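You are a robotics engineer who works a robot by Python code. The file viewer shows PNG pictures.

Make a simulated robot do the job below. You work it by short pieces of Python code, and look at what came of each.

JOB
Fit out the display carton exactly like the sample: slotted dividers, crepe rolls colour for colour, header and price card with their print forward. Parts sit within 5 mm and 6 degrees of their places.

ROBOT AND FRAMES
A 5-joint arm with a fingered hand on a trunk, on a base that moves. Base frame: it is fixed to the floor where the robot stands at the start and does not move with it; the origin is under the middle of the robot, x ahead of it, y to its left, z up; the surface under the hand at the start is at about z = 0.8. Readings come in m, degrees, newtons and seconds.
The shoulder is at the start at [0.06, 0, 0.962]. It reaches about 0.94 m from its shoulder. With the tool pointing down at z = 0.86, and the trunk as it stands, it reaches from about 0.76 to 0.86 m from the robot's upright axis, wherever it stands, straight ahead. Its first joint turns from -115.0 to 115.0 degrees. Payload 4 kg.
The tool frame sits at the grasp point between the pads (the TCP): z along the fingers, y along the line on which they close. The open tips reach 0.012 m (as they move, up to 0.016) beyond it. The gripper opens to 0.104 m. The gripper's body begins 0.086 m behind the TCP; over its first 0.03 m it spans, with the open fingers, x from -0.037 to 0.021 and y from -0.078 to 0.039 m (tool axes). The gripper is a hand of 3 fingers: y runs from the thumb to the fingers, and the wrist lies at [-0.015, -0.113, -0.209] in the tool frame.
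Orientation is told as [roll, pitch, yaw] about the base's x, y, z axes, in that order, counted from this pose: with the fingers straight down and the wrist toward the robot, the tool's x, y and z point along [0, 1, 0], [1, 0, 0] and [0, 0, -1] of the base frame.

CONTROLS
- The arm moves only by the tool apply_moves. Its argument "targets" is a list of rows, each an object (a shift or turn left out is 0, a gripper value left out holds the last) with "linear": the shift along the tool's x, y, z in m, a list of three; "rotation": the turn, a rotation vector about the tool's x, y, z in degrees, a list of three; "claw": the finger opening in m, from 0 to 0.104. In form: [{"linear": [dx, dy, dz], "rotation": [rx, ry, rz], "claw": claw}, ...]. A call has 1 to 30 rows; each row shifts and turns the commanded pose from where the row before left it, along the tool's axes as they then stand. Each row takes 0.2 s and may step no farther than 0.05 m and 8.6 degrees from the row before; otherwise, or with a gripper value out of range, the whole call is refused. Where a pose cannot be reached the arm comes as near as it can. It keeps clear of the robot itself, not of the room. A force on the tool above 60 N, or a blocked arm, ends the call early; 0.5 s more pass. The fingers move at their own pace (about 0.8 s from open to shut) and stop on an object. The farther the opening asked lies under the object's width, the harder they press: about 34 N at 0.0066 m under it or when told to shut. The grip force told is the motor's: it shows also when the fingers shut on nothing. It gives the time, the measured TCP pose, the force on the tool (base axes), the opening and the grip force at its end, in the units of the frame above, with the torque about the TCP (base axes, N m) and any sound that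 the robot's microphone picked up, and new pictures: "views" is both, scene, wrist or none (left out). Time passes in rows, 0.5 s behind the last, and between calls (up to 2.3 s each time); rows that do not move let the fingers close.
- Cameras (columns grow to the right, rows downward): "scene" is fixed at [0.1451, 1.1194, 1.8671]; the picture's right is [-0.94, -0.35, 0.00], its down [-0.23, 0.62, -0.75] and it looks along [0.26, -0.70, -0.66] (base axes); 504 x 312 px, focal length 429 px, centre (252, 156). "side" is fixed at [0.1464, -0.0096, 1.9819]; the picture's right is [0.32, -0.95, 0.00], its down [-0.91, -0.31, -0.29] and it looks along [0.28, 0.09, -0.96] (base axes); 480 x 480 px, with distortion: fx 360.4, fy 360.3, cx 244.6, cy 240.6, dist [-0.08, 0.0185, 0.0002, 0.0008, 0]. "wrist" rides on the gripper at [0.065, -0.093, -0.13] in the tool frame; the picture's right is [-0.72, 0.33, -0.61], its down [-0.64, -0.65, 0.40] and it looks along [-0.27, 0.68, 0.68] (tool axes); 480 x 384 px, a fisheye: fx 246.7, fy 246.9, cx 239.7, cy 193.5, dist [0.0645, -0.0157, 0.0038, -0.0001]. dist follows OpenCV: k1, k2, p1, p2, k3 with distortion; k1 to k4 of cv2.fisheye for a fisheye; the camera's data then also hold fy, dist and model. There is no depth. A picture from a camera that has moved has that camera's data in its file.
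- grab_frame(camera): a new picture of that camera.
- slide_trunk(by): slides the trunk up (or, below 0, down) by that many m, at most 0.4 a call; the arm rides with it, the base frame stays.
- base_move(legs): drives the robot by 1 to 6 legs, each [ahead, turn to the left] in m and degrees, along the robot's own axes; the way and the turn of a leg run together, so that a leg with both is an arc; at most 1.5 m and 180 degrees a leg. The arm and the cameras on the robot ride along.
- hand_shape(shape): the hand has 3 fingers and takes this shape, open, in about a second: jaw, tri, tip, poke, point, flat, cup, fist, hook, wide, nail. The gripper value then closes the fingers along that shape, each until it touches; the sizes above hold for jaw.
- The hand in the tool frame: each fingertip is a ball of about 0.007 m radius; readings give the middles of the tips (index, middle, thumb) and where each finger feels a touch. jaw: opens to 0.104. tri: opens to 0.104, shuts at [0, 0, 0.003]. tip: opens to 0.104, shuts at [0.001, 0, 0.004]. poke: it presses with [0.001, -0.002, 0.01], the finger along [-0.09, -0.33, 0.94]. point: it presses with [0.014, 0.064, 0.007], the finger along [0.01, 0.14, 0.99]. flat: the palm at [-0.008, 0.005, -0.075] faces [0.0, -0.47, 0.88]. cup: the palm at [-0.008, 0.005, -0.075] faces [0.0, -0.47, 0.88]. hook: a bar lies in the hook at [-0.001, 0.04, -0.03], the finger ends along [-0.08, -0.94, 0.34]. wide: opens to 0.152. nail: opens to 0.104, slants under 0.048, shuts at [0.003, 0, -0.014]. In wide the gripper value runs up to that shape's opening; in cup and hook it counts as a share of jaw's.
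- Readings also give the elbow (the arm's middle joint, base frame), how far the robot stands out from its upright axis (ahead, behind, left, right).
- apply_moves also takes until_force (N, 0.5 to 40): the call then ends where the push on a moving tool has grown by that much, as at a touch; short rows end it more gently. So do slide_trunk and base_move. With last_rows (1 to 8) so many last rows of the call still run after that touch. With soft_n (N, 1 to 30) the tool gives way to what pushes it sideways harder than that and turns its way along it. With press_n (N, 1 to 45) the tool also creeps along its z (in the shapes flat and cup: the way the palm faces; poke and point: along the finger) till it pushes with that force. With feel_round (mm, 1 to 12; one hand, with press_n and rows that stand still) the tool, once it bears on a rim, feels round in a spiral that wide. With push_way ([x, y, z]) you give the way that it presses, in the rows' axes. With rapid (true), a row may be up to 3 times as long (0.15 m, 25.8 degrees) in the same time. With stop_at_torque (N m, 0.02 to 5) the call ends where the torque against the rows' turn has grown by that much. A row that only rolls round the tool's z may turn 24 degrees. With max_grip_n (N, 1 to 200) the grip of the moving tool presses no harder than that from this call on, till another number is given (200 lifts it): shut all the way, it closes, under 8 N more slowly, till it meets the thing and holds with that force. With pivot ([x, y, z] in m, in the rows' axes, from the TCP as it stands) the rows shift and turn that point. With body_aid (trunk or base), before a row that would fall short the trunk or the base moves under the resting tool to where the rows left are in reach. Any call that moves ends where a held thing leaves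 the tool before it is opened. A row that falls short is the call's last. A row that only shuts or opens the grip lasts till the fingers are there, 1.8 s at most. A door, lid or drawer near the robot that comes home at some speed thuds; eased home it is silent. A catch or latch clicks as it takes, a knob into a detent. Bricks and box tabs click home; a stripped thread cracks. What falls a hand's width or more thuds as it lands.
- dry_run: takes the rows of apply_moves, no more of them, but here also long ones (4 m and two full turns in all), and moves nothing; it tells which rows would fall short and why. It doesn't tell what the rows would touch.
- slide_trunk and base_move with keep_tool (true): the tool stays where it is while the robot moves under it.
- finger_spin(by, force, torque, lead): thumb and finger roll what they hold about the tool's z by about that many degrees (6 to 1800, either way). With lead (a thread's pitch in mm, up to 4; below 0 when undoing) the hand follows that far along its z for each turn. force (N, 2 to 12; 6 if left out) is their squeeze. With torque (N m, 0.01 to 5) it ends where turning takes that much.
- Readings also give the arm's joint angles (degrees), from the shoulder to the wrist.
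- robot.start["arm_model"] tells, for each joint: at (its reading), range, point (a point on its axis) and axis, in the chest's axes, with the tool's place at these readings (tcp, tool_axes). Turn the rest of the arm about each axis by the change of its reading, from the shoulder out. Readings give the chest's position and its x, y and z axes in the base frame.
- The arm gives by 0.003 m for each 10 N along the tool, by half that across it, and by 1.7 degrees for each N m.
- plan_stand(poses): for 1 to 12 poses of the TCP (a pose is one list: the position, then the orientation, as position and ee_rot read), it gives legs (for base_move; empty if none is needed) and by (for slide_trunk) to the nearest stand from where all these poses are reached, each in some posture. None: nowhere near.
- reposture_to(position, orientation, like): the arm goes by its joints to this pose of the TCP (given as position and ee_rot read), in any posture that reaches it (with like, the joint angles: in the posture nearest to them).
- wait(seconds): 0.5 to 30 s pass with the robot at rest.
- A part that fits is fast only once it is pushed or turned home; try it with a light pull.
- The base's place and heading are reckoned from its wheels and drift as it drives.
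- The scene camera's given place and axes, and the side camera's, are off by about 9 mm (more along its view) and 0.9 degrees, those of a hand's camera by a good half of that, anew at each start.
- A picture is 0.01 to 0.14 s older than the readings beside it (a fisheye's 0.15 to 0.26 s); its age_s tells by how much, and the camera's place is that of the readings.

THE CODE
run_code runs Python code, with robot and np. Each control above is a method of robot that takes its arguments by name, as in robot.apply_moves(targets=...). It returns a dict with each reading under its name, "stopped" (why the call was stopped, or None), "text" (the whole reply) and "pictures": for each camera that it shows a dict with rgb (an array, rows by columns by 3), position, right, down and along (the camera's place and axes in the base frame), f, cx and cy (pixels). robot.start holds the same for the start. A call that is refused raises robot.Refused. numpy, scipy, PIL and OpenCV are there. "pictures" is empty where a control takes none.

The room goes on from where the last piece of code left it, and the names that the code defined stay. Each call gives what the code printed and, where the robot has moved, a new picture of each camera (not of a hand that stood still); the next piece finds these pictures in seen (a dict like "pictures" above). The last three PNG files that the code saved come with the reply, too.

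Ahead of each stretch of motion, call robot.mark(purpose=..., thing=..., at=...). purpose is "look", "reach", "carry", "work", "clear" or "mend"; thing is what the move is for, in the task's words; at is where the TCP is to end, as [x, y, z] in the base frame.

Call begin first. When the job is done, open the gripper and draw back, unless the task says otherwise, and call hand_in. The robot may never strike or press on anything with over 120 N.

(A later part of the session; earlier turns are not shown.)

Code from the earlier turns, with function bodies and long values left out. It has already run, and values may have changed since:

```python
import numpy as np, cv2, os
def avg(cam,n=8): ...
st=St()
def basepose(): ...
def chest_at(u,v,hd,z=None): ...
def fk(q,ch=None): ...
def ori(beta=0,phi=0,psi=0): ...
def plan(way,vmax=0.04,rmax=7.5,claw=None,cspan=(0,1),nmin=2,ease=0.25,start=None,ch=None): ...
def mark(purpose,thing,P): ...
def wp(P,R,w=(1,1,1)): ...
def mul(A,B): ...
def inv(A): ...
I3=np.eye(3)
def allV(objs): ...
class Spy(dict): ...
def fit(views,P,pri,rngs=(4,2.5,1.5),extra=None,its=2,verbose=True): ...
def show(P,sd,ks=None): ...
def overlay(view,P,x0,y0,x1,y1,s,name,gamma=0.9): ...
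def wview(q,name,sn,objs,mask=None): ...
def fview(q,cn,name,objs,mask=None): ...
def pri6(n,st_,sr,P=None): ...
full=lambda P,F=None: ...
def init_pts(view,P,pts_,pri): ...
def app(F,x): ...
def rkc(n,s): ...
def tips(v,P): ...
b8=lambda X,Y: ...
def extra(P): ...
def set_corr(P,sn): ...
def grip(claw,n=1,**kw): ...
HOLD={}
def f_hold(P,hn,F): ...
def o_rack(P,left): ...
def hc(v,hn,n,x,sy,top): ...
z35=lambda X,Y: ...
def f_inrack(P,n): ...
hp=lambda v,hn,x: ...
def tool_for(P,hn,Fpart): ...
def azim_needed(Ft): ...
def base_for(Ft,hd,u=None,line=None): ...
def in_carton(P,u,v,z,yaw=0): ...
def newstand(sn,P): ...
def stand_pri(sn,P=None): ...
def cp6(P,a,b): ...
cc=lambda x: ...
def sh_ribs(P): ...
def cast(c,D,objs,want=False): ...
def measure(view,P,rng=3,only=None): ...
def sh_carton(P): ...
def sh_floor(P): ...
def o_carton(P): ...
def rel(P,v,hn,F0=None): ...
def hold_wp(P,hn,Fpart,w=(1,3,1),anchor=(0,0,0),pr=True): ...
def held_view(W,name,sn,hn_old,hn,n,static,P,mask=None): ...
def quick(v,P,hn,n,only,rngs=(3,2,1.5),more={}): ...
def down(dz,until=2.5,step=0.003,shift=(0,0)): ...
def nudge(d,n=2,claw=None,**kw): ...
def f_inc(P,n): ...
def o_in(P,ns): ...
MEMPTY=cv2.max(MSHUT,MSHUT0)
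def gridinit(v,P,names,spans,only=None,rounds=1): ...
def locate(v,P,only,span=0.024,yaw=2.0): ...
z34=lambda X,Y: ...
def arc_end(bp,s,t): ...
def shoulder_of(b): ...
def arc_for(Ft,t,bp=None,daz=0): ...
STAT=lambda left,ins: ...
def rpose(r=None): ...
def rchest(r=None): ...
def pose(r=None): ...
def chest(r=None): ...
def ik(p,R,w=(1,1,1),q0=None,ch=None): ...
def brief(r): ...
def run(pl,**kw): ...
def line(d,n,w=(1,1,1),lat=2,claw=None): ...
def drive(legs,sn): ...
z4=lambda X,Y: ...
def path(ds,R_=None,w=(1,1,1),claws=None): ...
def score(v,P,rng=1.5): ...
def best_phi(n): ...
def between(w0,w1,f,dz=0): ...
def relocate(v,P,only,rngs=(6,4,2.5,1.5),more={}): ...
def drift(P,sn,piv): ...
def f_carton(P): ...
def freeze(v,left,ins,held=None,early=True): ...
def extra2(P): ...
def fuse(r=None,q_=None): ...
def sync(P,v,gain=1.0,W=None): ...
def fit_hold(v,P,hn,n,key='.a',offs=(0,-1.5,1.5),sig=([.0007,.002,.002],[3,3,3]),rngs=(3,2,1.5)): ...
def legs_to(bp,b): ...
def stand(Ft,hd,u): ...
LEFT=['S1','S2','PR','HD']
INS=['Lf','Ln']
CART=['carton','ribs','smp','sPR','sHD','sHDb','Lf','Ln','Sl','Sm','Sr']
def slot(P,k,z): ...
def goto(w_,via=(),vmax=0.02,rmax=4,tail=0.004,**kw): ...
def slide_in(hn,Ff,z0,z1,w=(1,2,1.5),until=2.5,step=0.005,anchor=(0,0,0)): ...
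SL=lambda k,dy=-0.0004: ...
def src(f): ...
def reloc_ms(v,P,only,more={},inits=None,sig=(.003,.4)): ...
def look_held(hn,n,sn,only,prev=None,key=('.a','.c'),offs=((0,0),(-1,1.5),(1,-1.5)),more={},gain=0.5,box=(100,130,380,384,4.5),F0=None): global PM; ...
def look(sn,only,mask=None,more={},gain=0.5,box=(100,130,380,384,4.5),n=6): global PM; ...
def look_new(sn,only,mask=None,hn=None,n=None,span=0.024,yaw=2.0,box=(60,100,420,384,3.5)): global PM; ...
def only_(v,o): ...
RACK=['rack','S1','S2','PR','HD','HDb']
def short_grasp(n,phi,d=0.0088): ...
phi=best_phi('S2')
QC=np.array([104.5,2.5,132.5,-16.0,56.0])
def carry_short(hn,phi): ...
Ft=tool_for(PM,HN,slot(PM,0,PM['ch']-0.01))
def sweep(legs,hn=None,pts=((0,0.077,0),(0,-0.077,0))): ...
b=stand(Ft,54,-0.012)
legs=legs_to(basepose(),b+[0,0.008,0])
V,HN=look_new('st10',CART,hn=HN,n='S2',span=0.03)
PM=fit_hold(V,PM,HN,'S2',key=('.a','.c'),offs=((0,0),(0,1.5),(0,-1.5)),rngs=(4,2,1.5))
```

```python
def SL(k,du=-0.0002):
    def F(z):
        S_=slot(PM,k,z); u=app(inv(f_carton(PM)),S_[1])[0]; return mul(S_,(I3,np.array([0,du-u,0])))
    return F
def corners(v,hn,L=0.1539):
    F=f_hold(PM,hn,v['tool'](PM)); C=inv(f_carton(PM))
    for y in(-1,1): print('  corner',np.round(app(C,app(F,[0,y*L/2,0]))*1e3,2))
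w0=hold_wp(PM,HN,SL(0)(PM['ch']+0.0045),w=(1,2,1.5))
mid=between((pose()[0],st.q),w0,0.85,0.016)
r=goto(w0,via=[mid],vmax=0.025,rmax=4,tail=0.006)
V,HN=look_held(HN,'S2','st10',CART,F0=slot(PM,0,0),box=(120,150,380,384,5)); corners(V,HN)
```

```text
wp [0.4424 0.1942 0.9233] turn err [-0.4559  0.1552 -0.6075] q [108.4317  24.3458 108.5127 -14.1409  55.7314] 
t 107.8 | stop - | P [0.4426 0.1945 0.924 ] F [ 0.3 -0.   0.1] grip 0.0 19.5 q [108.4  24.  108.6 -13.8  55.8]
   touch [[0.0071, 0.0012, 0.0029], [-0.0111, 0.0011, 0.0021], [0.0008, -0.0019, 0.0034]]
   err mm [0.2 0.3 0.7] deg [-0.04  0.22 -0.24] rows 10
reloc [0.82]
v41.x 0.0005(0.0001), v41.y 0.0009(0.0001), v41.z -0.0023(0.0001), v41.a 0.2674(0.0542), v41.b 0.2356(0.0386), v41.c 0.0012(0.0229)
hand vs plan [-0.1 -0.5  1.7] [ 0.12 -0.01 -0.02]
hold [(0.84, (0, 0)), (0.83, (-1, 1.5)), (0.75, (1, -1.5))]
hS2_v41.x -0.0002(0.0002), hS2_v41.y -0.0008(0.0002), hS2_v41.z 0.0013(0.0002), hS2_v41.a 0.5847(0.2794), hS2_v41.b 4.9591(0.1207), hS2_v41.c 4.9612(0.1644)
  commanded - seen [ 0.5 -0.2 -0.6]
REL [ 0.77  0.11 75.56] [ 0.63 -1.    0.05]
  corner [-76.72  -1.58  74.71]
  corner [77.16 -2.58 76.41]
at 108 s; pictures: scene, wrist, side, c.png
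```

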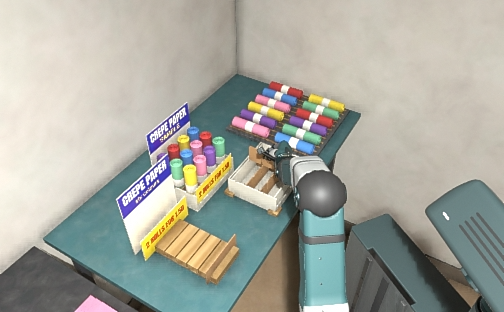

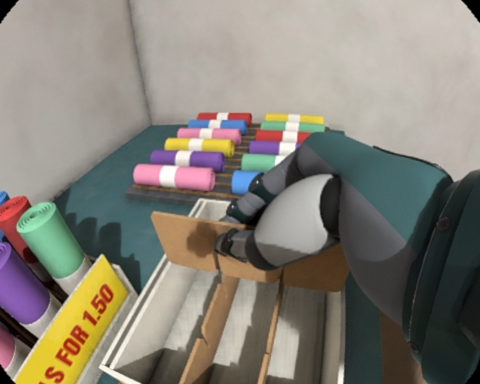

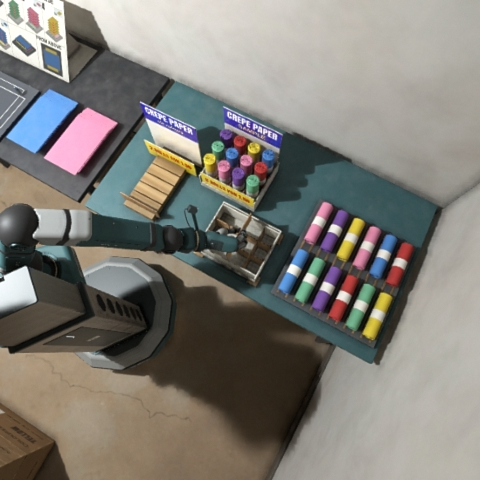

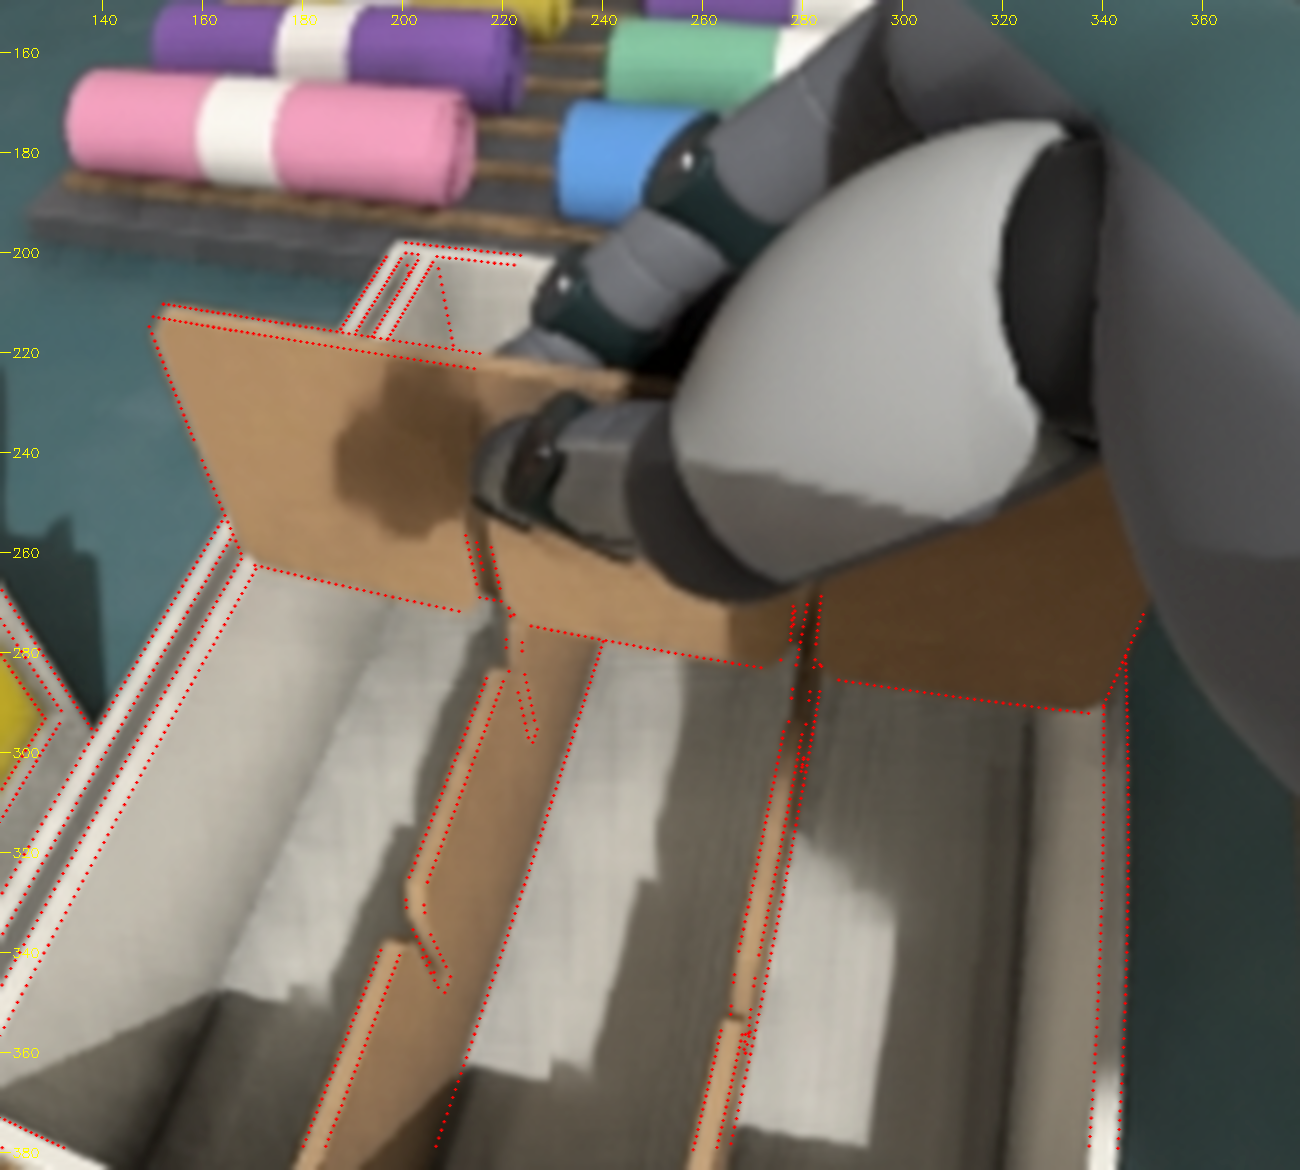

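```python
Ff=lambda z:mul(SL(0,-0.0004)(z),(I3,np.array([-0.0005,0,0])))
r=slide_in(HN,Ff,0.0750,PM['fl']+0.006)
V,HN=look_held(HN,'S2','st10',CART,F0=slot(PM,0,0),box=(120,150,380,384,5)); corners(V,HN)
```

```text
wp [0.4423 0.1941 0.9243] turn err [ 0.0091 -0.0031  0.0116] q [108.4711  24.049  107.9706 -11.9653  55.8617] 
  correction mm [-0.6  0.5 -0.1]
t 111.5 | stop - | P [0.4425 0.1951 0.8593] F [0.4 0.4 0.7] grip 0.0 19.8 q [108.4  31.2 109.7 -21.2  55.9]
   touch [[0.0064, 0.0012, 0.0029], [-0.0111, 0.0003, 0.0033], [0.0012, -0.0022, 0.0031]]
   err mm [0.2 1.  0.5] deg [-0.24 -0.08 -0.21] rows 17
reloc [0.71]
v42.x -0.0002(0.0000), v42.y 0.0021(0.0000), v42.z -0.0022(0.0000), v42.a -0.0592(0.0271), v42.b 0.1047(0.0305), v42.c -0.1258(0.0131)
hand vs plan [-0.4 -0.2 -0. ] [-0.38 -0.17 -0.15]
hold [(0.64, (0, 0)), (0.64, (1, -1.5)), (0.64, (-1, 1.5))]
hS2_v42.x -0.0006(0.0002), hS2_v42.y -0.0016(0.0004), hS2_v42.z 0.0017(0.0002), hS2_v42.a 1.3910(0.4060), hS2_v42.b 4.5631(0.1422), hS2_v42.c 5.2790(0.2843)
  commanded - seen [-0.4 -0.  -0.2]
REL [-0.08 -0.81  9.69] [ 0.94 -0.8   0.21]
  corner [-77.63  -0.94   8.43]
  corner [76.25 -1.52 10.96]
at 112 s; pictures: scene, wrist, side, c.png
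```

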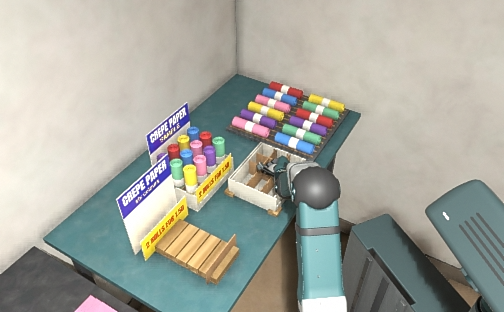

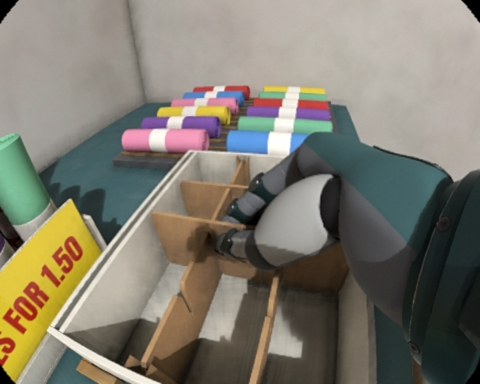

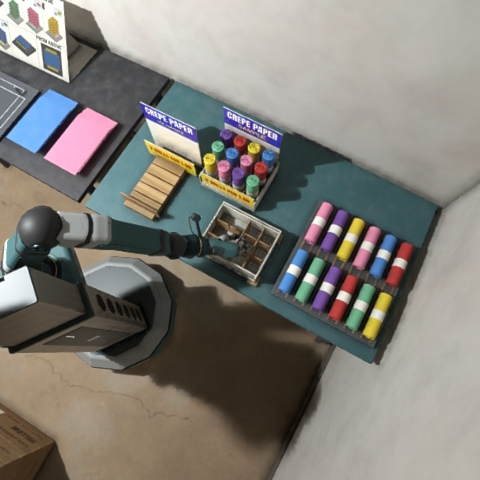

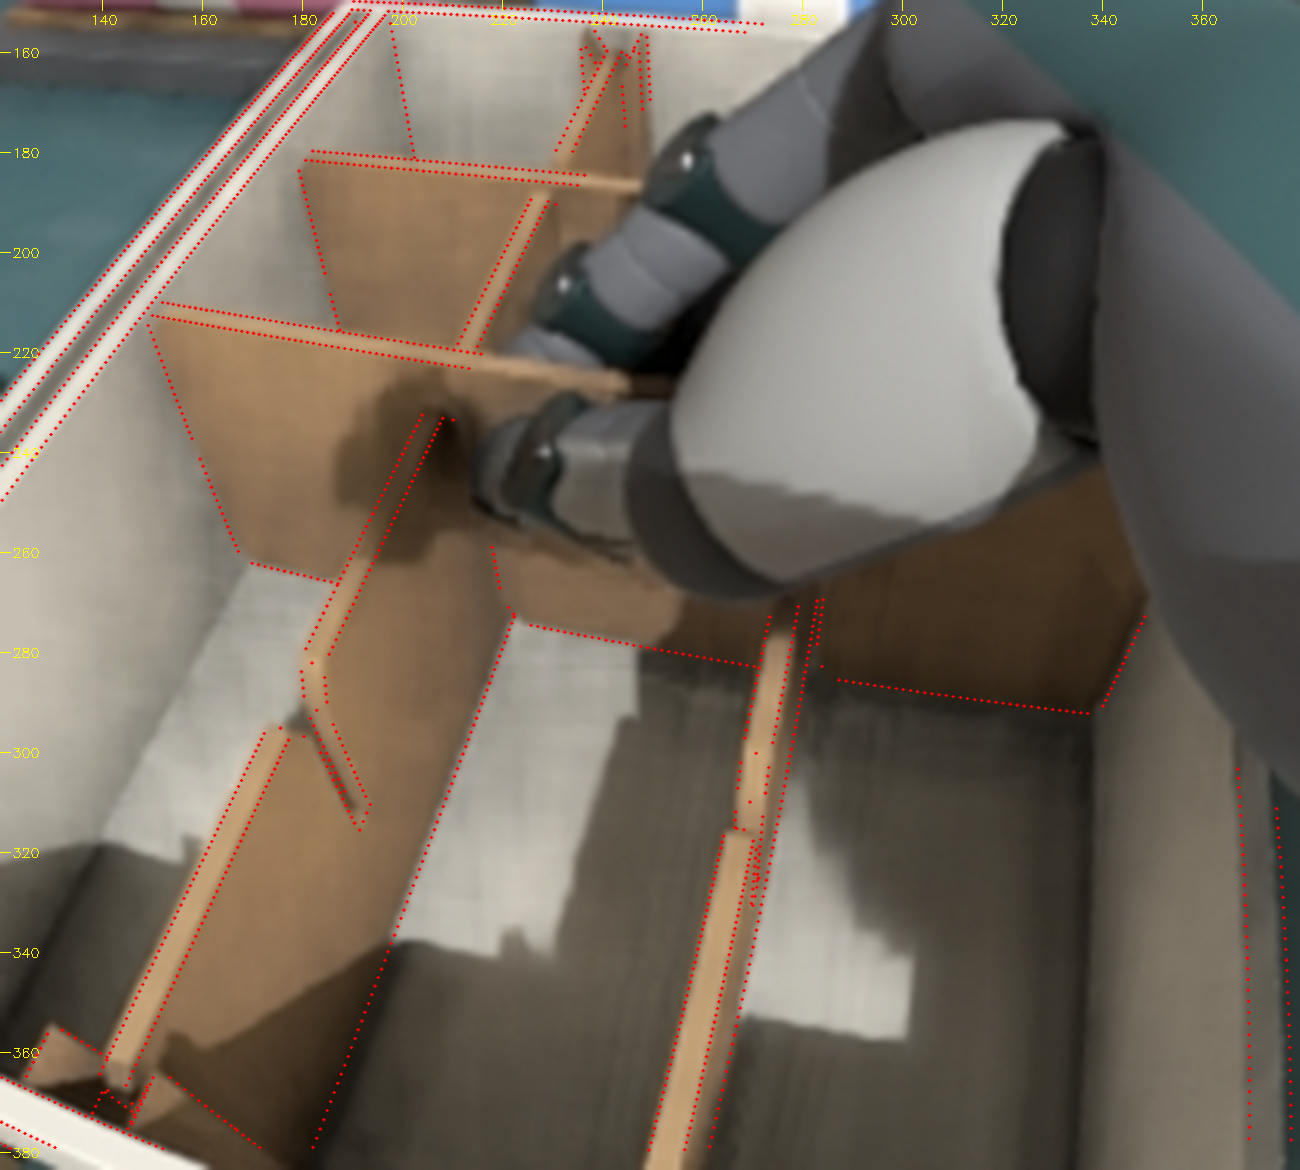

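```python
mark('clear','short slotted divider',fk(QC)[0])
r=grip(0.011)
INS.append('Sm')
P_,R_=pose(); up=wp(P_+[0,0,0.05],R_); wend=(fk(QC)[0],QC)
r=run(plan([wp(P_+[0,0,0.025],R_),between(up,wend,0.15,0.008),wend],vmax=0.035,claw=0.022,cspan=(0.4,1)))
V=look('st10',CART,mask=MEMPTY,more={**pri6('inSm',[.002,.001,.003],[1,2,1])},box=(100,130,340,340,5)); V43=V
Fg=short_grasp('S1',47)
s,b=arc_for(Fg,65); sweep([[s,65]])
```

```text
t 112.6 | stop - | P [0.4417 0.1941 0.8584] F [0.6 0.4 0.2] grip 0.0118 0.1 q [108.4  31.2 109.8 -21.2  55.9]
   mean force [0.49, 0.01, 0.15]
   touch [None, [-0.0179, 0.0393, -0.0257], None]
   tips [[0.006, 0.0128, 0.0043], [-0.0111, 0.0137, 0.004], [0.0007, -0.0126, 0.0031]]
t 114.7 | stop - | P [0.3933 0.3223 0.9546] F [-0.4 -0.3  0.4] grip 0.0216 0.1 q [104.4   2.7 132.3 -16.1  56. ]
   err mm [ 1.1 -1.  -0.6] deg [0.14 0.15 0.02] rows 8
reloc [0.79]
v43.x -0.0008(0.0001), v43.y 0.0021(0.0001), v43.z -0.0034(0.0001), v43.a 0.0002(0.0316), v43.b 0.2229(0.0275), v43.c -0.1277(0.0183), inSm.x 0.0005(0.0012), inSm.y 0.0003(0.0008), inSm.z 0.0019(0.0012), inSm.a 0.2043(0.7217), inSm.b -0.7328(0.6307), inSm.c -0.1123(0.7765)
hand vs plan [-0.1 -1.  -0.2] [ 0.04 -0.06  0.13]
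  commanded - seen [-0.5  0.5  0.4]
arc -0.6777 65 ends [ -0.0467   0.0143 119.7589] az 44.29 q [ 75.4691  33.1801 104.6167 -14.7965  60.6955]
[-0.093  0.505 71.009] TCP [0.391 0.3   0.954]  leg 0.15
[-0.125  0.339 87.259] TCP [0.398 0.278 0.954]  leg 0.255
[ -0.109   0.171 103.509] TCP [0.41  0.258 0.954]  leg 0.353
[ -0.047   0.014 119.759] TCP [0.427 0.243 0.954]  leg 0.44
at 115 s; pictures: scene, wrist, side, c.png
```

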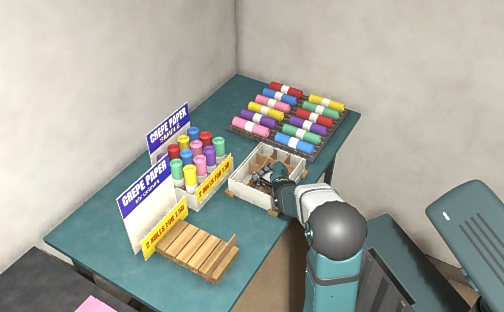

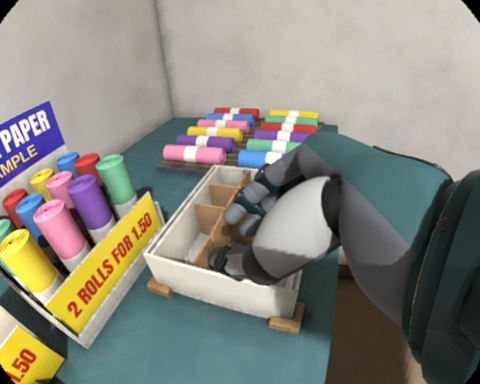

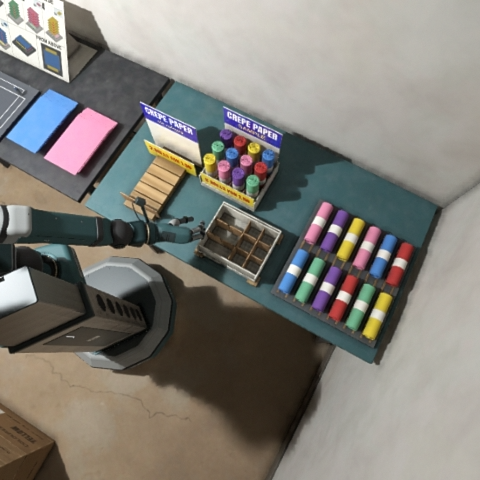

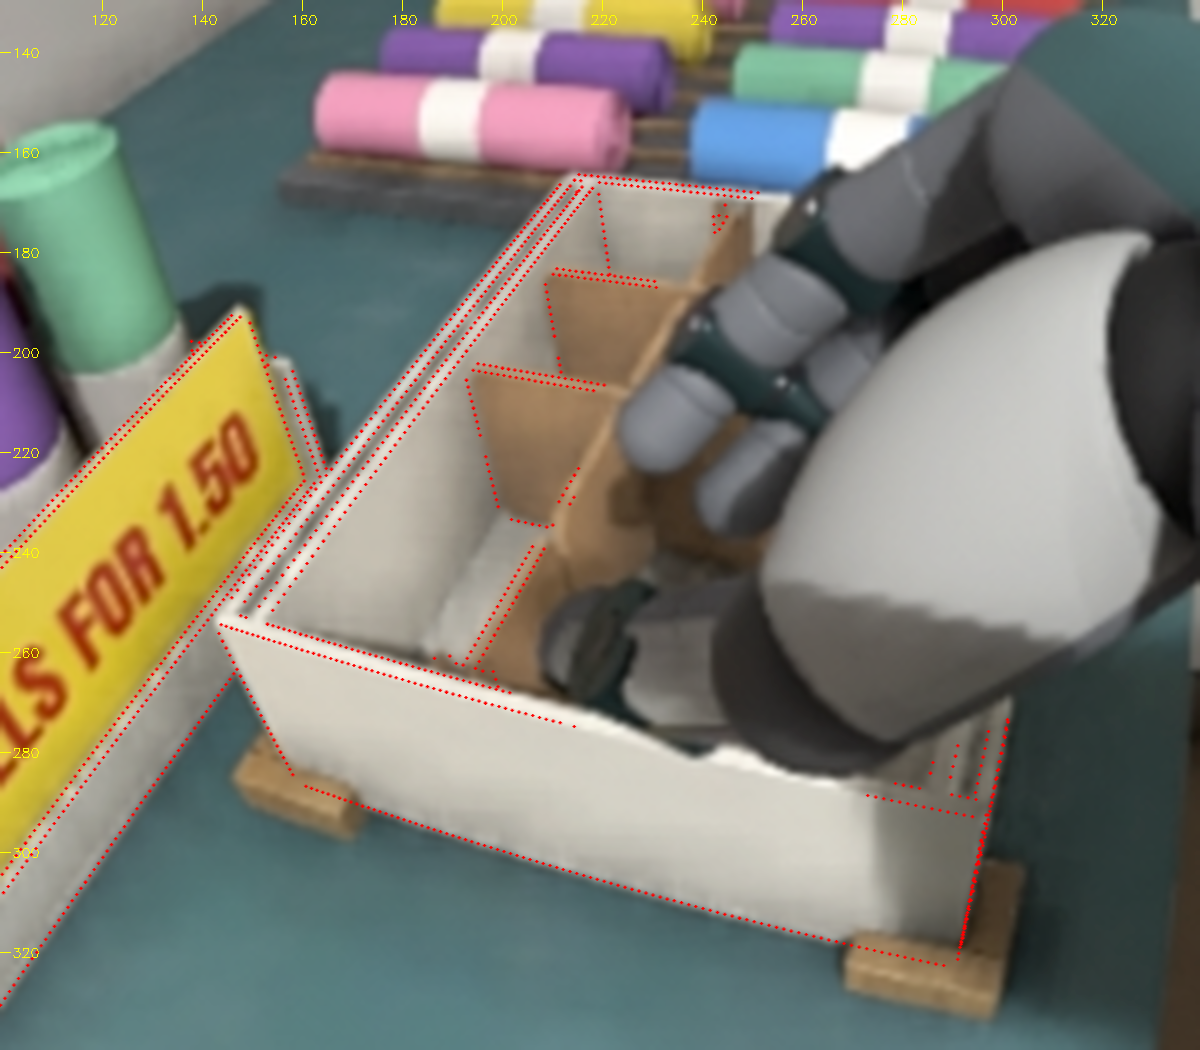

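```python
SD2,_=avg('side',8); SC2,_=avg('scene',8)
mark('reach','short slotted divider',Fg[1])
r=drive([[s,65]],'st11')
V,_=look_new('st11',CART,MEMPTY,span=0.03); V44=V
pri={**pri6(V43['name'],.003,.5,PM),**pri6(V44['name'],.003,.5,PM),**pri6('cm',[.003,.003,0],[0,0,1],PM),**pri6('inSr',[.002,.001,.003],[1,2,1]),**pri6('inSm',[.002,.001,.003],[1,2,1]),**pri6('inLf',[.001,.002,.002],[.5,2,.5]),**pri6('inLn',[.001,.002,.002],[.5,2,.5])}
Q,sd=fit([only_(V43,CART),only_(V44,CART)],PM,pri,rngs=(3,2,1.5)); show(Q,sd); print(score(only_(V43,CART),Q),score(only_(V44,CART),Q))
overlay(V44,Q,140,200,420,384,4.5,'c.png');
```

```text
t 118.2 | stop - | P [0.4208 0.2557 0.9557] F [ 1.1 -0.5  0.2] grip 0.0216 0.1 q [104.4   2.7 132.3 -16.   56. ]
   cut short leg 1
planned [ -0.0467   0.0143 119.7589] by wheels [ -0.0535   0.0271 119.5976]
search [[4.9728, 0.0045, -0.006, -1.5], [4.9574, 0.0045, -0.006, -2.0], [4.9031, 0.0045, -0.0045, -2.0]] median 2.76
v44 n 716 / 826 med|r| 0.12
st11.x 0.0103(0.0001), st11.y 0.0161(0.0002), st11.c -4.2878(0.0272), v44.z 0.0009(0.0001), v44.a 0.0277(0.0436), v44.b -0.0160(0.0300)
score 0.72
  commanded - seen [0. 0. 0.]
base [ -0.0558   0.0369 117.7365]
v43 n 612 / 654 med|r| 0.11
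v44 n 764 / 834 med|r| 0.1
v43.x -0.0007(0.0001), v43.y 0.0023(0.0002), v43.z -0.0033(0.0001), v43.a 0.0221(0.0464), v43.b 0.2093(0.0286), v43.c -0.1861(0.0265), v44.x -0.0006(0.0002), v44.y 0.0003(0.0002), v44.z 0.0012(0.0002), v44.a 0.0528(0.0495), v44.b 0.1248(0.0423), v44.c -0.0553(0.0287), cm.x 0.0003(0.0001), cm.y -0.0007(0.0002), cm.c 0.0517(0.0458), inSr.x 0.0017(0.0004), inSr.y 0.0005(0.0005), inSr.z 0.0008(0.0008), inSr.a -0.1918(0.6510), inSr.b -0.9360(0.2720), inSr.c 0.1387(0.3632), inSm.x 0.0022(0.0002), inSm.y 0.0011(0.0005), inSm.z 0.0005(0.0007), inSm.a -0.0575(0.6214), inSm.b -0.7385(0.1668), inSm.c -0.2309(0.2175), inLf.x -0.0005(0.0005), inLf.y -0.0013(0.0005), inLf.z -0.0001(0.0008), inLf.a 0.2686(0.3864), inLf.b -0.1067(0.2086), inLf.c -0.1118(0.2801), inLn.x -0.0008(0.0004), inLn.y -0.0015(0.0004), inLn.z 0.0018(0.0009), inLn.a 0.0071(0.4114), inLn.b -0.2801(0.1619), inLn.c -0.1005(0.2049)
0.7965321817770052 0.7870009291241321
at 118 s; pictures: scene, wrist, side, c.png
```

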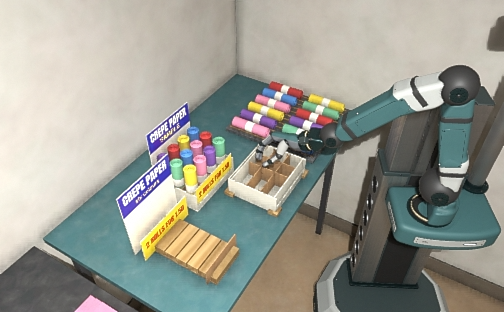

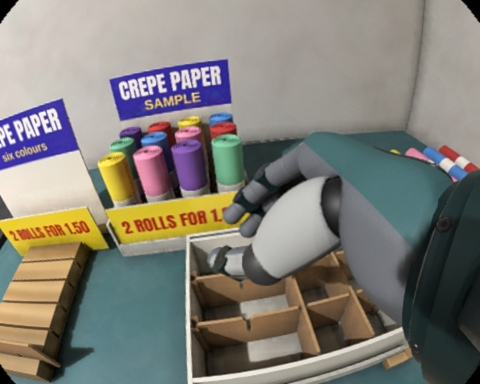

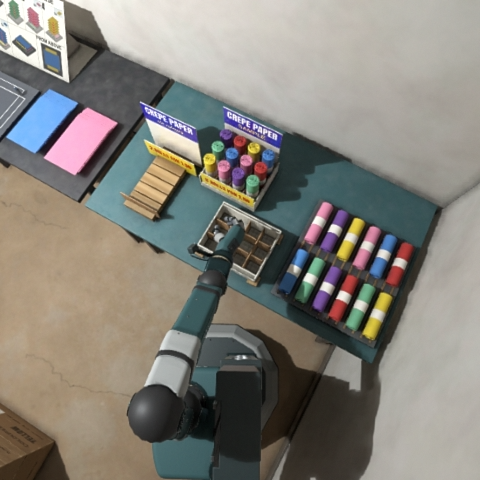

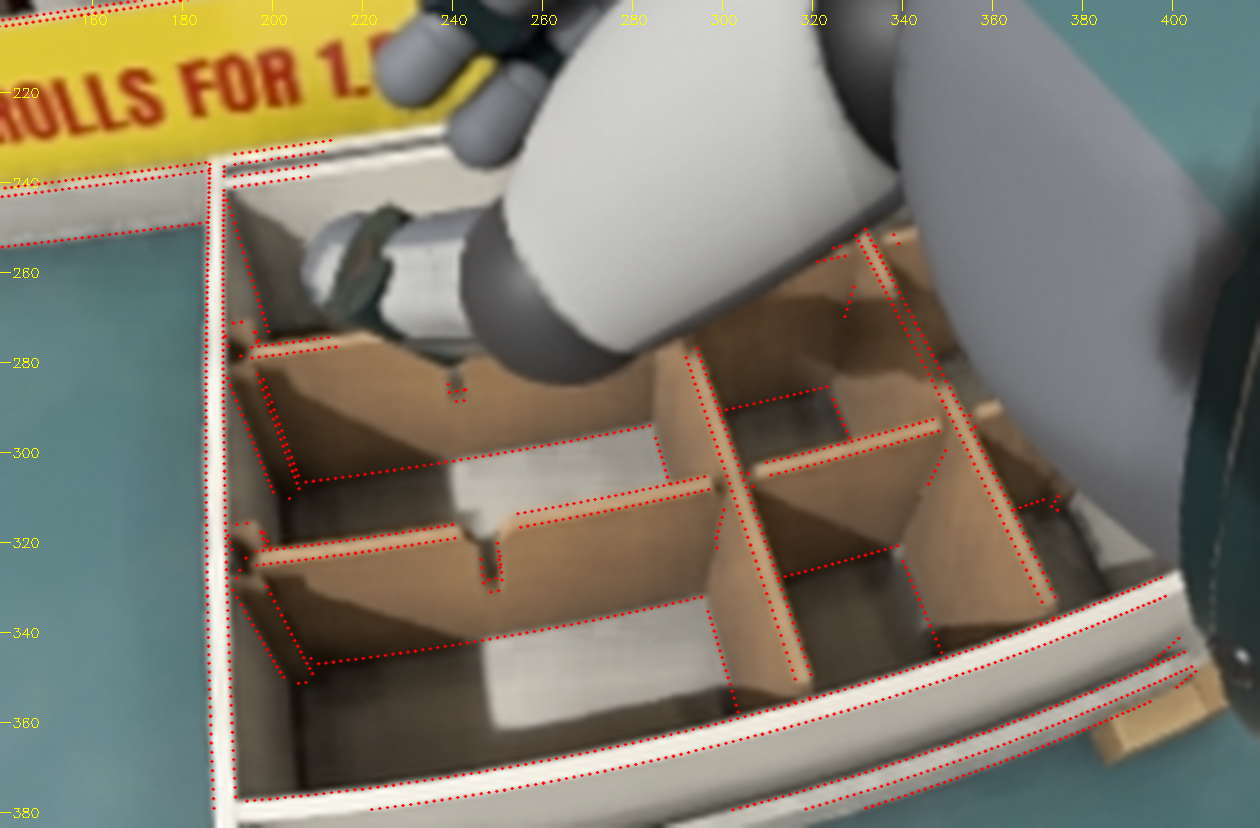

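```python
pri={**pri6(V43['name'],.003,.5,Q),**pri6(V44['name'],.003,.5,Q),**pri6('cm',[.003,.003,0],[0,0,1],Q),**pri6('inSr',[.002,.001,.0002],[.1,2,1]),**pri6('inSm',[.002,.001,.0002],[.1,2,1]),**pri6('inLf',[.001,.002,.0002],[.1,2,.5]),**pri6('inLn',[.001,.002,.0002],[.1,2,.5])}
Q,sd=fit([only_(V43,CART),only_(V44,CART)],Q,pri,rngs=(2,1.5)); show(Q,sd,[k for k in pri if k[:2] in('in','cm')])
PM=Q; sync(PM,V44,0.0,V44['W_'])
phi=best_phi('S1'); print(phi)
Fg=short_grasp('S1',phi); wa=wp(Fg[1]+[0,0,0.028],Fg[0])
mid=between((pose()[0],st.q),wa,0.7,0.022); print(mid)
r=goto(wa,via=[mid],vmax=0.04,rmax=7,tail=0.006)
V=look('st11',RACK,mask=MEMPTY,more=pri6('rkS1',[.001,.002,0],[0,1.5,.5],PM),box=(60,100,420,384,3.5))
```

```text
v43 n 607 / 653 med|r| 0.11
v44 n 767 / 842 med|r| 0.11
cm.x 0.0004(0.0001), cm.y -0.0007(0.0002), cm.c 0.0587(0.0461), inSr.x 0.0020(0.0003), inSr.y 0.0007(0.0004), inSr.z 0.0001(0.0002), inSr.a 0.0116(0.0980), inSr.b -0.8391(0.2442), inSr.c 0.1903(0.1344), inSm.x 0.0023(0.0002), inSm.y 0.0012(0.0004), inSm.z 0.0001(0.0002), inSm.a 0.0193(0.0971), inSm.b -0.6896(0.1583), inSm.c -0.2878(0.1156), inLf.x -0.0005(0.0002), inLf.y -0.0016(0.0004), inLf.z 0.0000(0.0002), inLf.a 0.0147(0.0980), inLf.b -0.2276(0.2010), inLf.c -0.3062(0.1537), inLn.x -0.0002(0.0001), inLn.y -0.0018(0.0002), inLn.z 0.0001(0.0002), inLn.a 0.0021(0.0992), inLn.b -0.1011(0.1272), inLn.c -0.0643(0.0802)
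  commanded - seen [0. 0. 0.]
43.442856825581224
(array([0.3953, 0.4719, 0.927 ]), array([ 82.6805,  16.7562, 116.0251,  -9.1435,  57.1555]))
t 121.1 | stop - | P [0.3831 0.5672 0.8833] F [-0.7  1.4  0.6] grip 0.0216 0.2 q [ 75.4  28.4 105.2  -8.1  57.5]
   err mm [ 0.9  0.  -0.6] deg [-0.12  0.02 -0.07] rows 13
reloc [0.84]
v45.x -0.0018(0.0001), v45.y 0.0013(0.0001), v45.z -0.0003(0.0002), v45.a -0.0270(0.0421), v45.b 0.0390(0.0363), v45.c -0.1402(0.0379), rkS1.x 0.0011(0.0002), rkS1.y -0.0001(0.0002), rkS1.b -0.1611(0.2106), rkS1.c -0.0777(0.0577)
hand vs plan [ 1.5 -1.8 -0.3] [-0.08 -0.1   0.02]
  commanded - seen [-0.1  0.9  0.4]
at 121 s; pictures: scene, wrist, side, c.png
```

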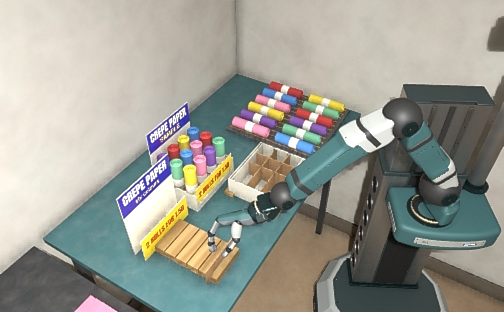

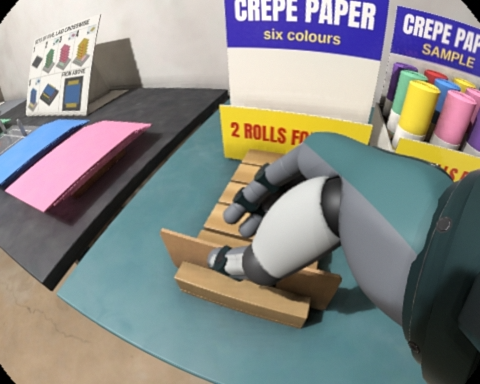

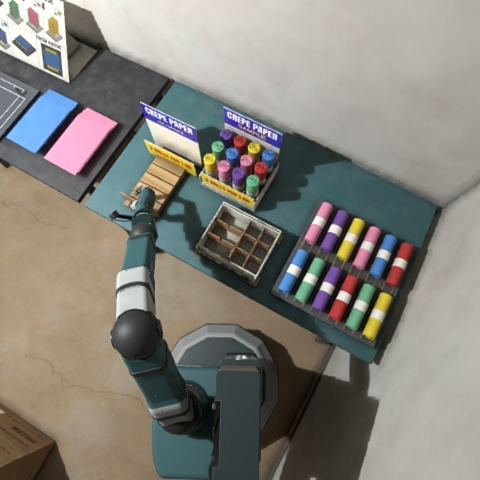

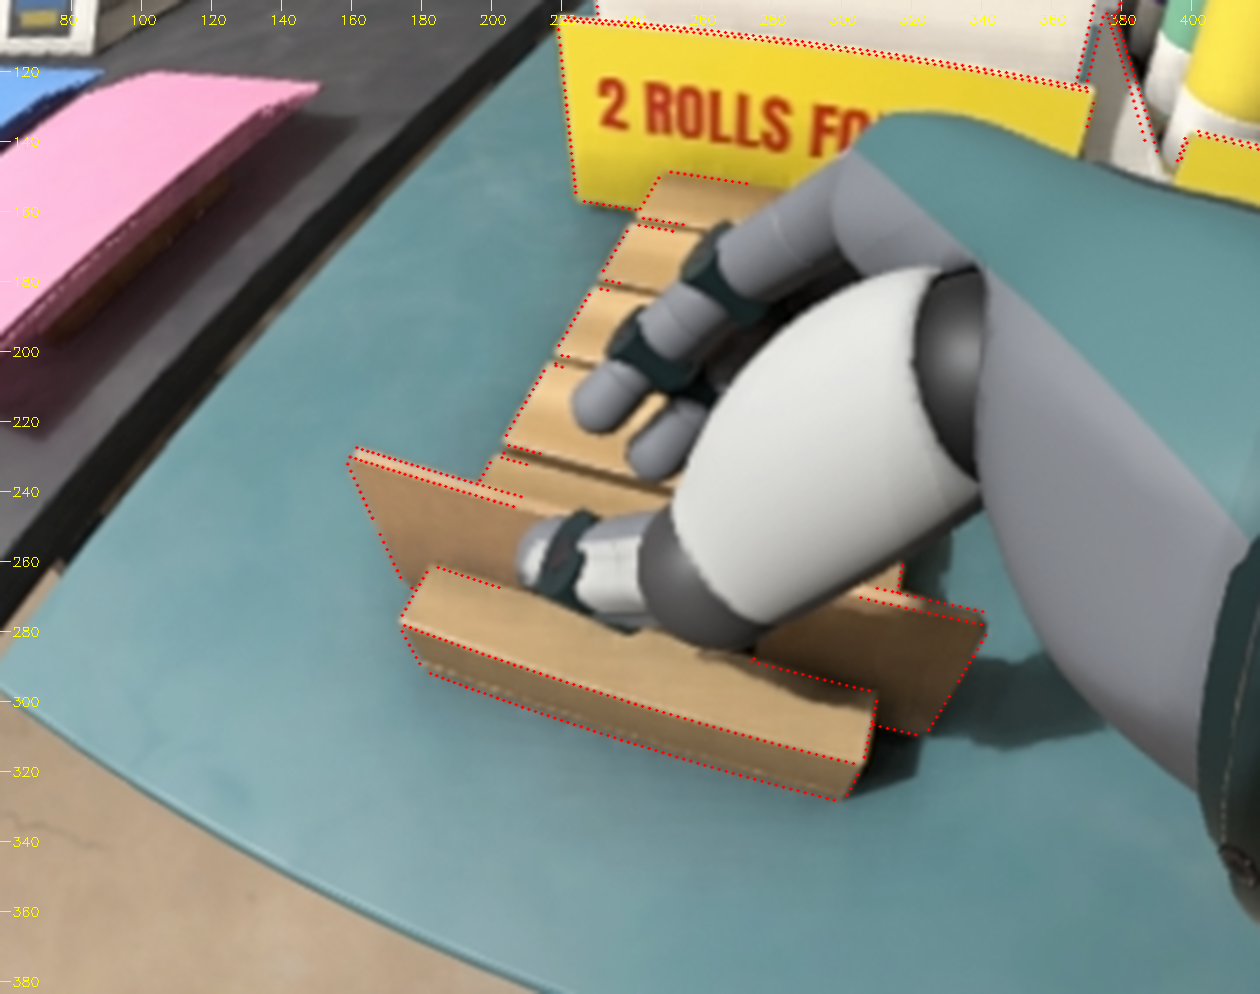

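```python
SD3,_=avg('side',12); SC3,_=avg('scene',12)
phi=best_phi('S1'); Fg=short_grasp('S1',phi); wg=wp(Fg[1],Fg[0]); print(phi,wg)
r=goto(wg,via=[wp(Fg[1]+[0,0,0.015],Fg[0])],vmax=0.008,rmax=2,tail=0.004,until_force=4)
assert not r['stopped']
r=grip(0.0,max_grip_n=20)
assert all(t is not None for t in r['touch'])
mark('carry','short slotted divider',app(slot(PM,1,PM['fl']+0.005),[0,0.009,0.053]))
r=carry_short('hS1',phi); LEFT.remove('S1')
V,HN=look_held('hS1','S1','st11',CART,offs=((0,0),(0,3),(2,0),(-2,0)),gain=1.0)
Ft=tool_for(PM,HN,slot(PM,1,PM['ch']-0.01))
b=stand(Ft,53,-0.015); legs=legs_to(basepose(),b+[0,0.008,0]); print(legs); sweep(legs,HN)
for hd in (50,52,54): s,b2=arc_for(Ft,hd-basepose()[2]); print('gap',np.hypot(0.355-b2[0],0.667-b2[1])-0.326)
```

```text
43.68785988926333 (array([0.3826, 0.5676, 0.8558]), array([ 75.2037,  31.5123, 105.8041, -11.9305,  57.8737]))
t 123.0 | stop - | P [0.3819 0.5669 0.8559] F [-0.1  0.1 -0.6] grip 0.0216 0.0 q [ 75.2  31.5 105.6 -11.7  57.6]
   err mm [-0.6 -0.8  0. ] deg [-0.17 -0.18 -0.17] rows 7
t 124.3 | stop - | P [0.382  0.5669 0.856 ] F [-0.1 -0.  -0.5] grip 0.0 20.2 q [ 75.2  31.5 105.6 -11.7  57.6]
   mean force [-0.07, -0.17, 0.19]
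   touch [[0.0049, -0.0005, 0.0044], [-0.0116, 0.0002, 0.0027], [0.0002, -0.0029, 0.0018]]
   tips [[0.0049, 0.0039, 0.004], [-0.0113, 0.0046, 0.0037], [0.0002, -0.008, 0.0015]]
carry pose (array([0.4272, 0.2484, 0.9553]), array([104.5,   2.5, 132.5, -16. ,  56. ]))
mid [0.4049 0.408  0.955 ]
t 127.5 | stop - | P [0.426  0.2481 0.9544] F [-0.8 -0.  -0.1] grip 0.0 20.7 q [104.3   2.6 132.4 -16.   56.3]
   touch [[0.0041, -0.0001, 0.0038], [-0.0102, 0.0, 0.003], [-0.0003, -0.0033, 0.0035]]
   err mm [-1.2 -0.3 -0.9] deg [ 0.19  0.24 -0.11] rows 14
reloc [0.78]
v46.x -0.0009(0.0001), v46.y 0.0006(0.0001), v46.z 0.0014(0.0001), v46.a 0.3205(0.0274), v46.b 0.1590(0.0290), v46.c -0.4352(0.0185)
hand vs plan [-1.5  1.3 -1.5] [0.24 0.1  0.44]
hold [(0.75, (-2, 0)), (0.75, (0, 0)), (0.73, (0, 3)), (0.61, (2, 0))]
hS1_v46.x -0.0012(0.0002), hS1_v46.y -0.0014(0.0002), hS1_v46.z 0.0014(0.0002), hS1_v46.a -1.4026(0.2835), hS1_v46.b 2.7614(0.1203), hS1_v46.c 2.2994(0.1550)
  commanded - seen [0. 0. 0.]
stand [-0.015   0.6397 53.    ] az -49.9 q [102.8772  18.374  117.885  -13.9885  56.8717] leg gap 0.045
[[np.float64(0.32593805269808696), np.float64(-31.208756379489813)], [np.float64(0.32593805269808696), np.float64(-34.15608861950555)]]
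[ -0.087   0.106 110.563] TCP [0.417 0.257 0.952] [array([0.455, 0.313, 0.902]), array([0.371, 0.184, 0.898])] leg 0.388
[ -0.11    0.184 102.76 ] TCP [0.41  0.265 0.952] [array([0.455, 0.316, 0.902]), array([0.354, 0.199, 0.898])] leg 0.345
[-0.123  0.264 94.958] TCP [0.403 0.274 0.952] [array([0.455, 0.318, 0.902]), array([0.339, 0.217, 0.898])] leg 0.299
[-0.124  0.346 87.156] TCP [0.398 0.284 0.952] [array([0.456, 0.32 , 0.902]), array([0.327, 0.236, 0.898])] leg 0.251
[-0.114  0.427 78.617] TCP [0.393 0.288 0.952] [array([0.455, 0.315, 0.902]), array([0.316, 0.251, 0.898])] leg 0.201
[-0.092  0.505 70.078] TCP [0.389 0.292 0.952] [array([0.455, 0.31 , 0.902]), array([0.307, 0.267, 0.898])] leg 0.15
[-0.059  0.579 61.539] TCP [0.385 0.298 0.952] [array([0.453, 0.306, 0.902]), array([0.301, 0.285, 0.898])] leg 0.097
[-0.015  0.648 53.   ] TCP [0.383 0.303 0.952] [array([0.451, 0.301, 0.902]), array([0.297, 0.303, 0.898])] leg 0.045
arc 0.6212 -68.36484499899537 ends [ 0.006   0.6139 50.    ] az -49.87 q [ 99.8771  13.5262 125.0742 -16.3299  56.8715]
gap 0.027039386849526448
arc 0.6304 -66.36484499899537 ends [-0.0033  0.6255 52.    ] az -49.87 q [101.8772  15.7842 121.7754 -15.2892  56.8716]
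gap 0.03468436573290484
arc 0.6403 -64.36484499899537 ends [-0.0129  0.6376 54.    ] az -49.87 q [103.8774  18.1136 118.2811 -14.1242  56.8717]
gap 0.0430696094980168
at 128 s; pictures: scene, wrist, side, c.png
```

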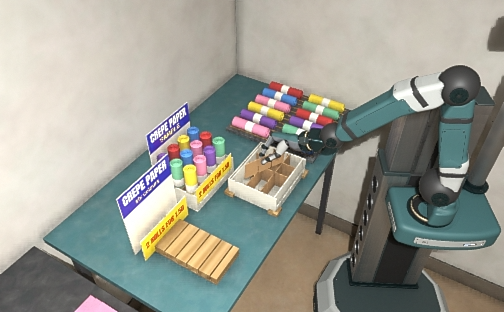

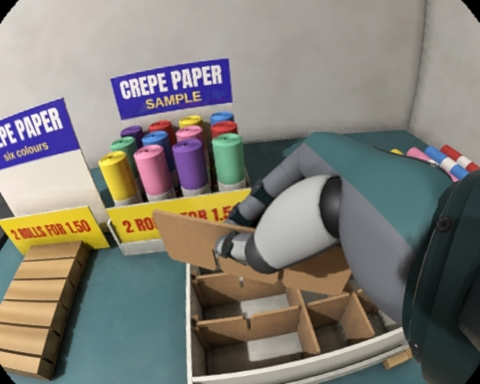

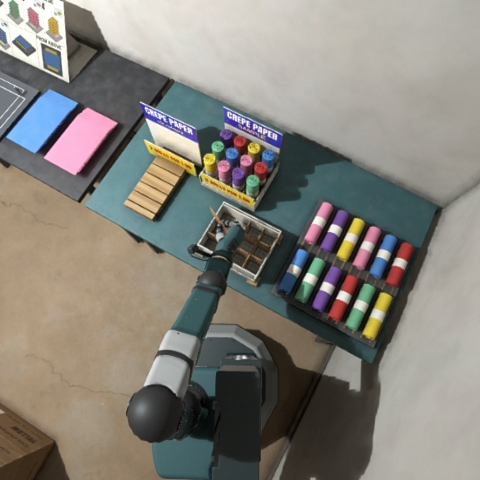

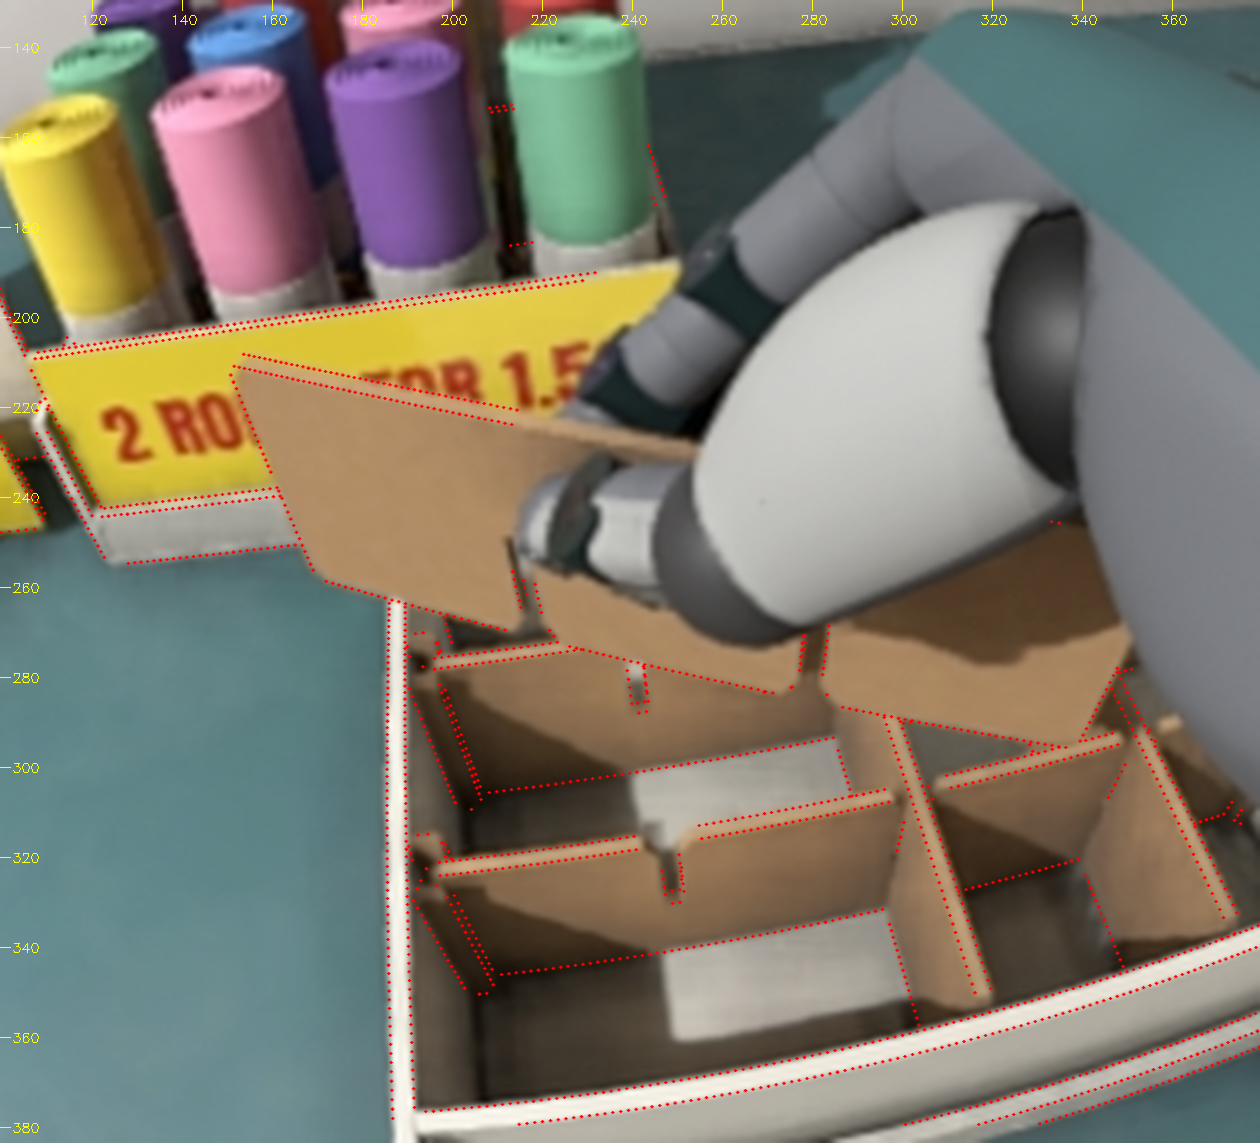

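```python
print(arc_end(basepose(),0.663,-63.5))
r=drive([[0.663,-63.5]],'st12')
V,HN=look_new('st12',CART,hn=HN,n='S1',span=0.03)
PM=fit_hold(V,PM,HN,'S1',key=('.a','.c'),offs=((0,0),(0,1.5),(0,-1.5),(-1.5,0)),rngs=(4,2,1.5))
w0=hold_wp(PM,HN,SL(1)(PM['ch']+0.0045),w=(1,2,1.5))
overlay(V,PM,120,150,380,384,5,'c.png');
```

```text
[-0.0161  0.6603 54.8648]
t 131.6 | stop - | P [0.386  0.3161 0.9538] F [ 0.9  0.6 -0.3] grip 0.0 20.0 q [104.4   2.6 132.4 -16.   56.2]
   touch [[0.0052, 0.0004, 0.0042], [-0.0121, 0.0013, 0.0031], [0.0004, -0.0019, 0.0035]]
   cut short leg 1
planned [-0.0161  0.6603 54.8648] by wheels [-0.0147  0.6568 53.4362]
search [[4.4069, 0.0075, 0.003, 1.5], [4.3232, 0.006, 0.003, 1.5], [4.3045, 0.0075, 0.0045, 1.0]] median 2.64
v47 n 552 / 623 med|r| 0.12
st12.x 0.0571(0.0002), st12.y 0.0085(0.0002), st12.c -2.8554(0.0263), v47.z -0.0005(0.0002), v47.a 0.1406(0.0390), v47.b 0.0225(0.0279)
score 0.71
  commanded - seen [0. 0. 0.]
base [-0.0159  0.6499 55.0148]
hold [(0.76, (0, 1.5)), (0.64, (0, 0)), (0.63, (-1.5, 0)), (0.3, (0, -1.5))]
hS1_v47.x -0.0002(0.0002), hS1_v47.y -0.0016(0.0003), hS1_v47.z 0.0023(0.0002), hS1_v47.a 0.0822(0.2893), hS1_v47.b 7.0086(0.1418), hS1_v47.c 8.1622(0.1715)
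  wp [0.4424 0.243  0.9225] turn err [ 4.5788 -1.3644  5.0996] q [105.5966  18.6906 114.8382 -10.7607  57.1153]
at 132 s; pictures: scene, wrist, side, c.png
```

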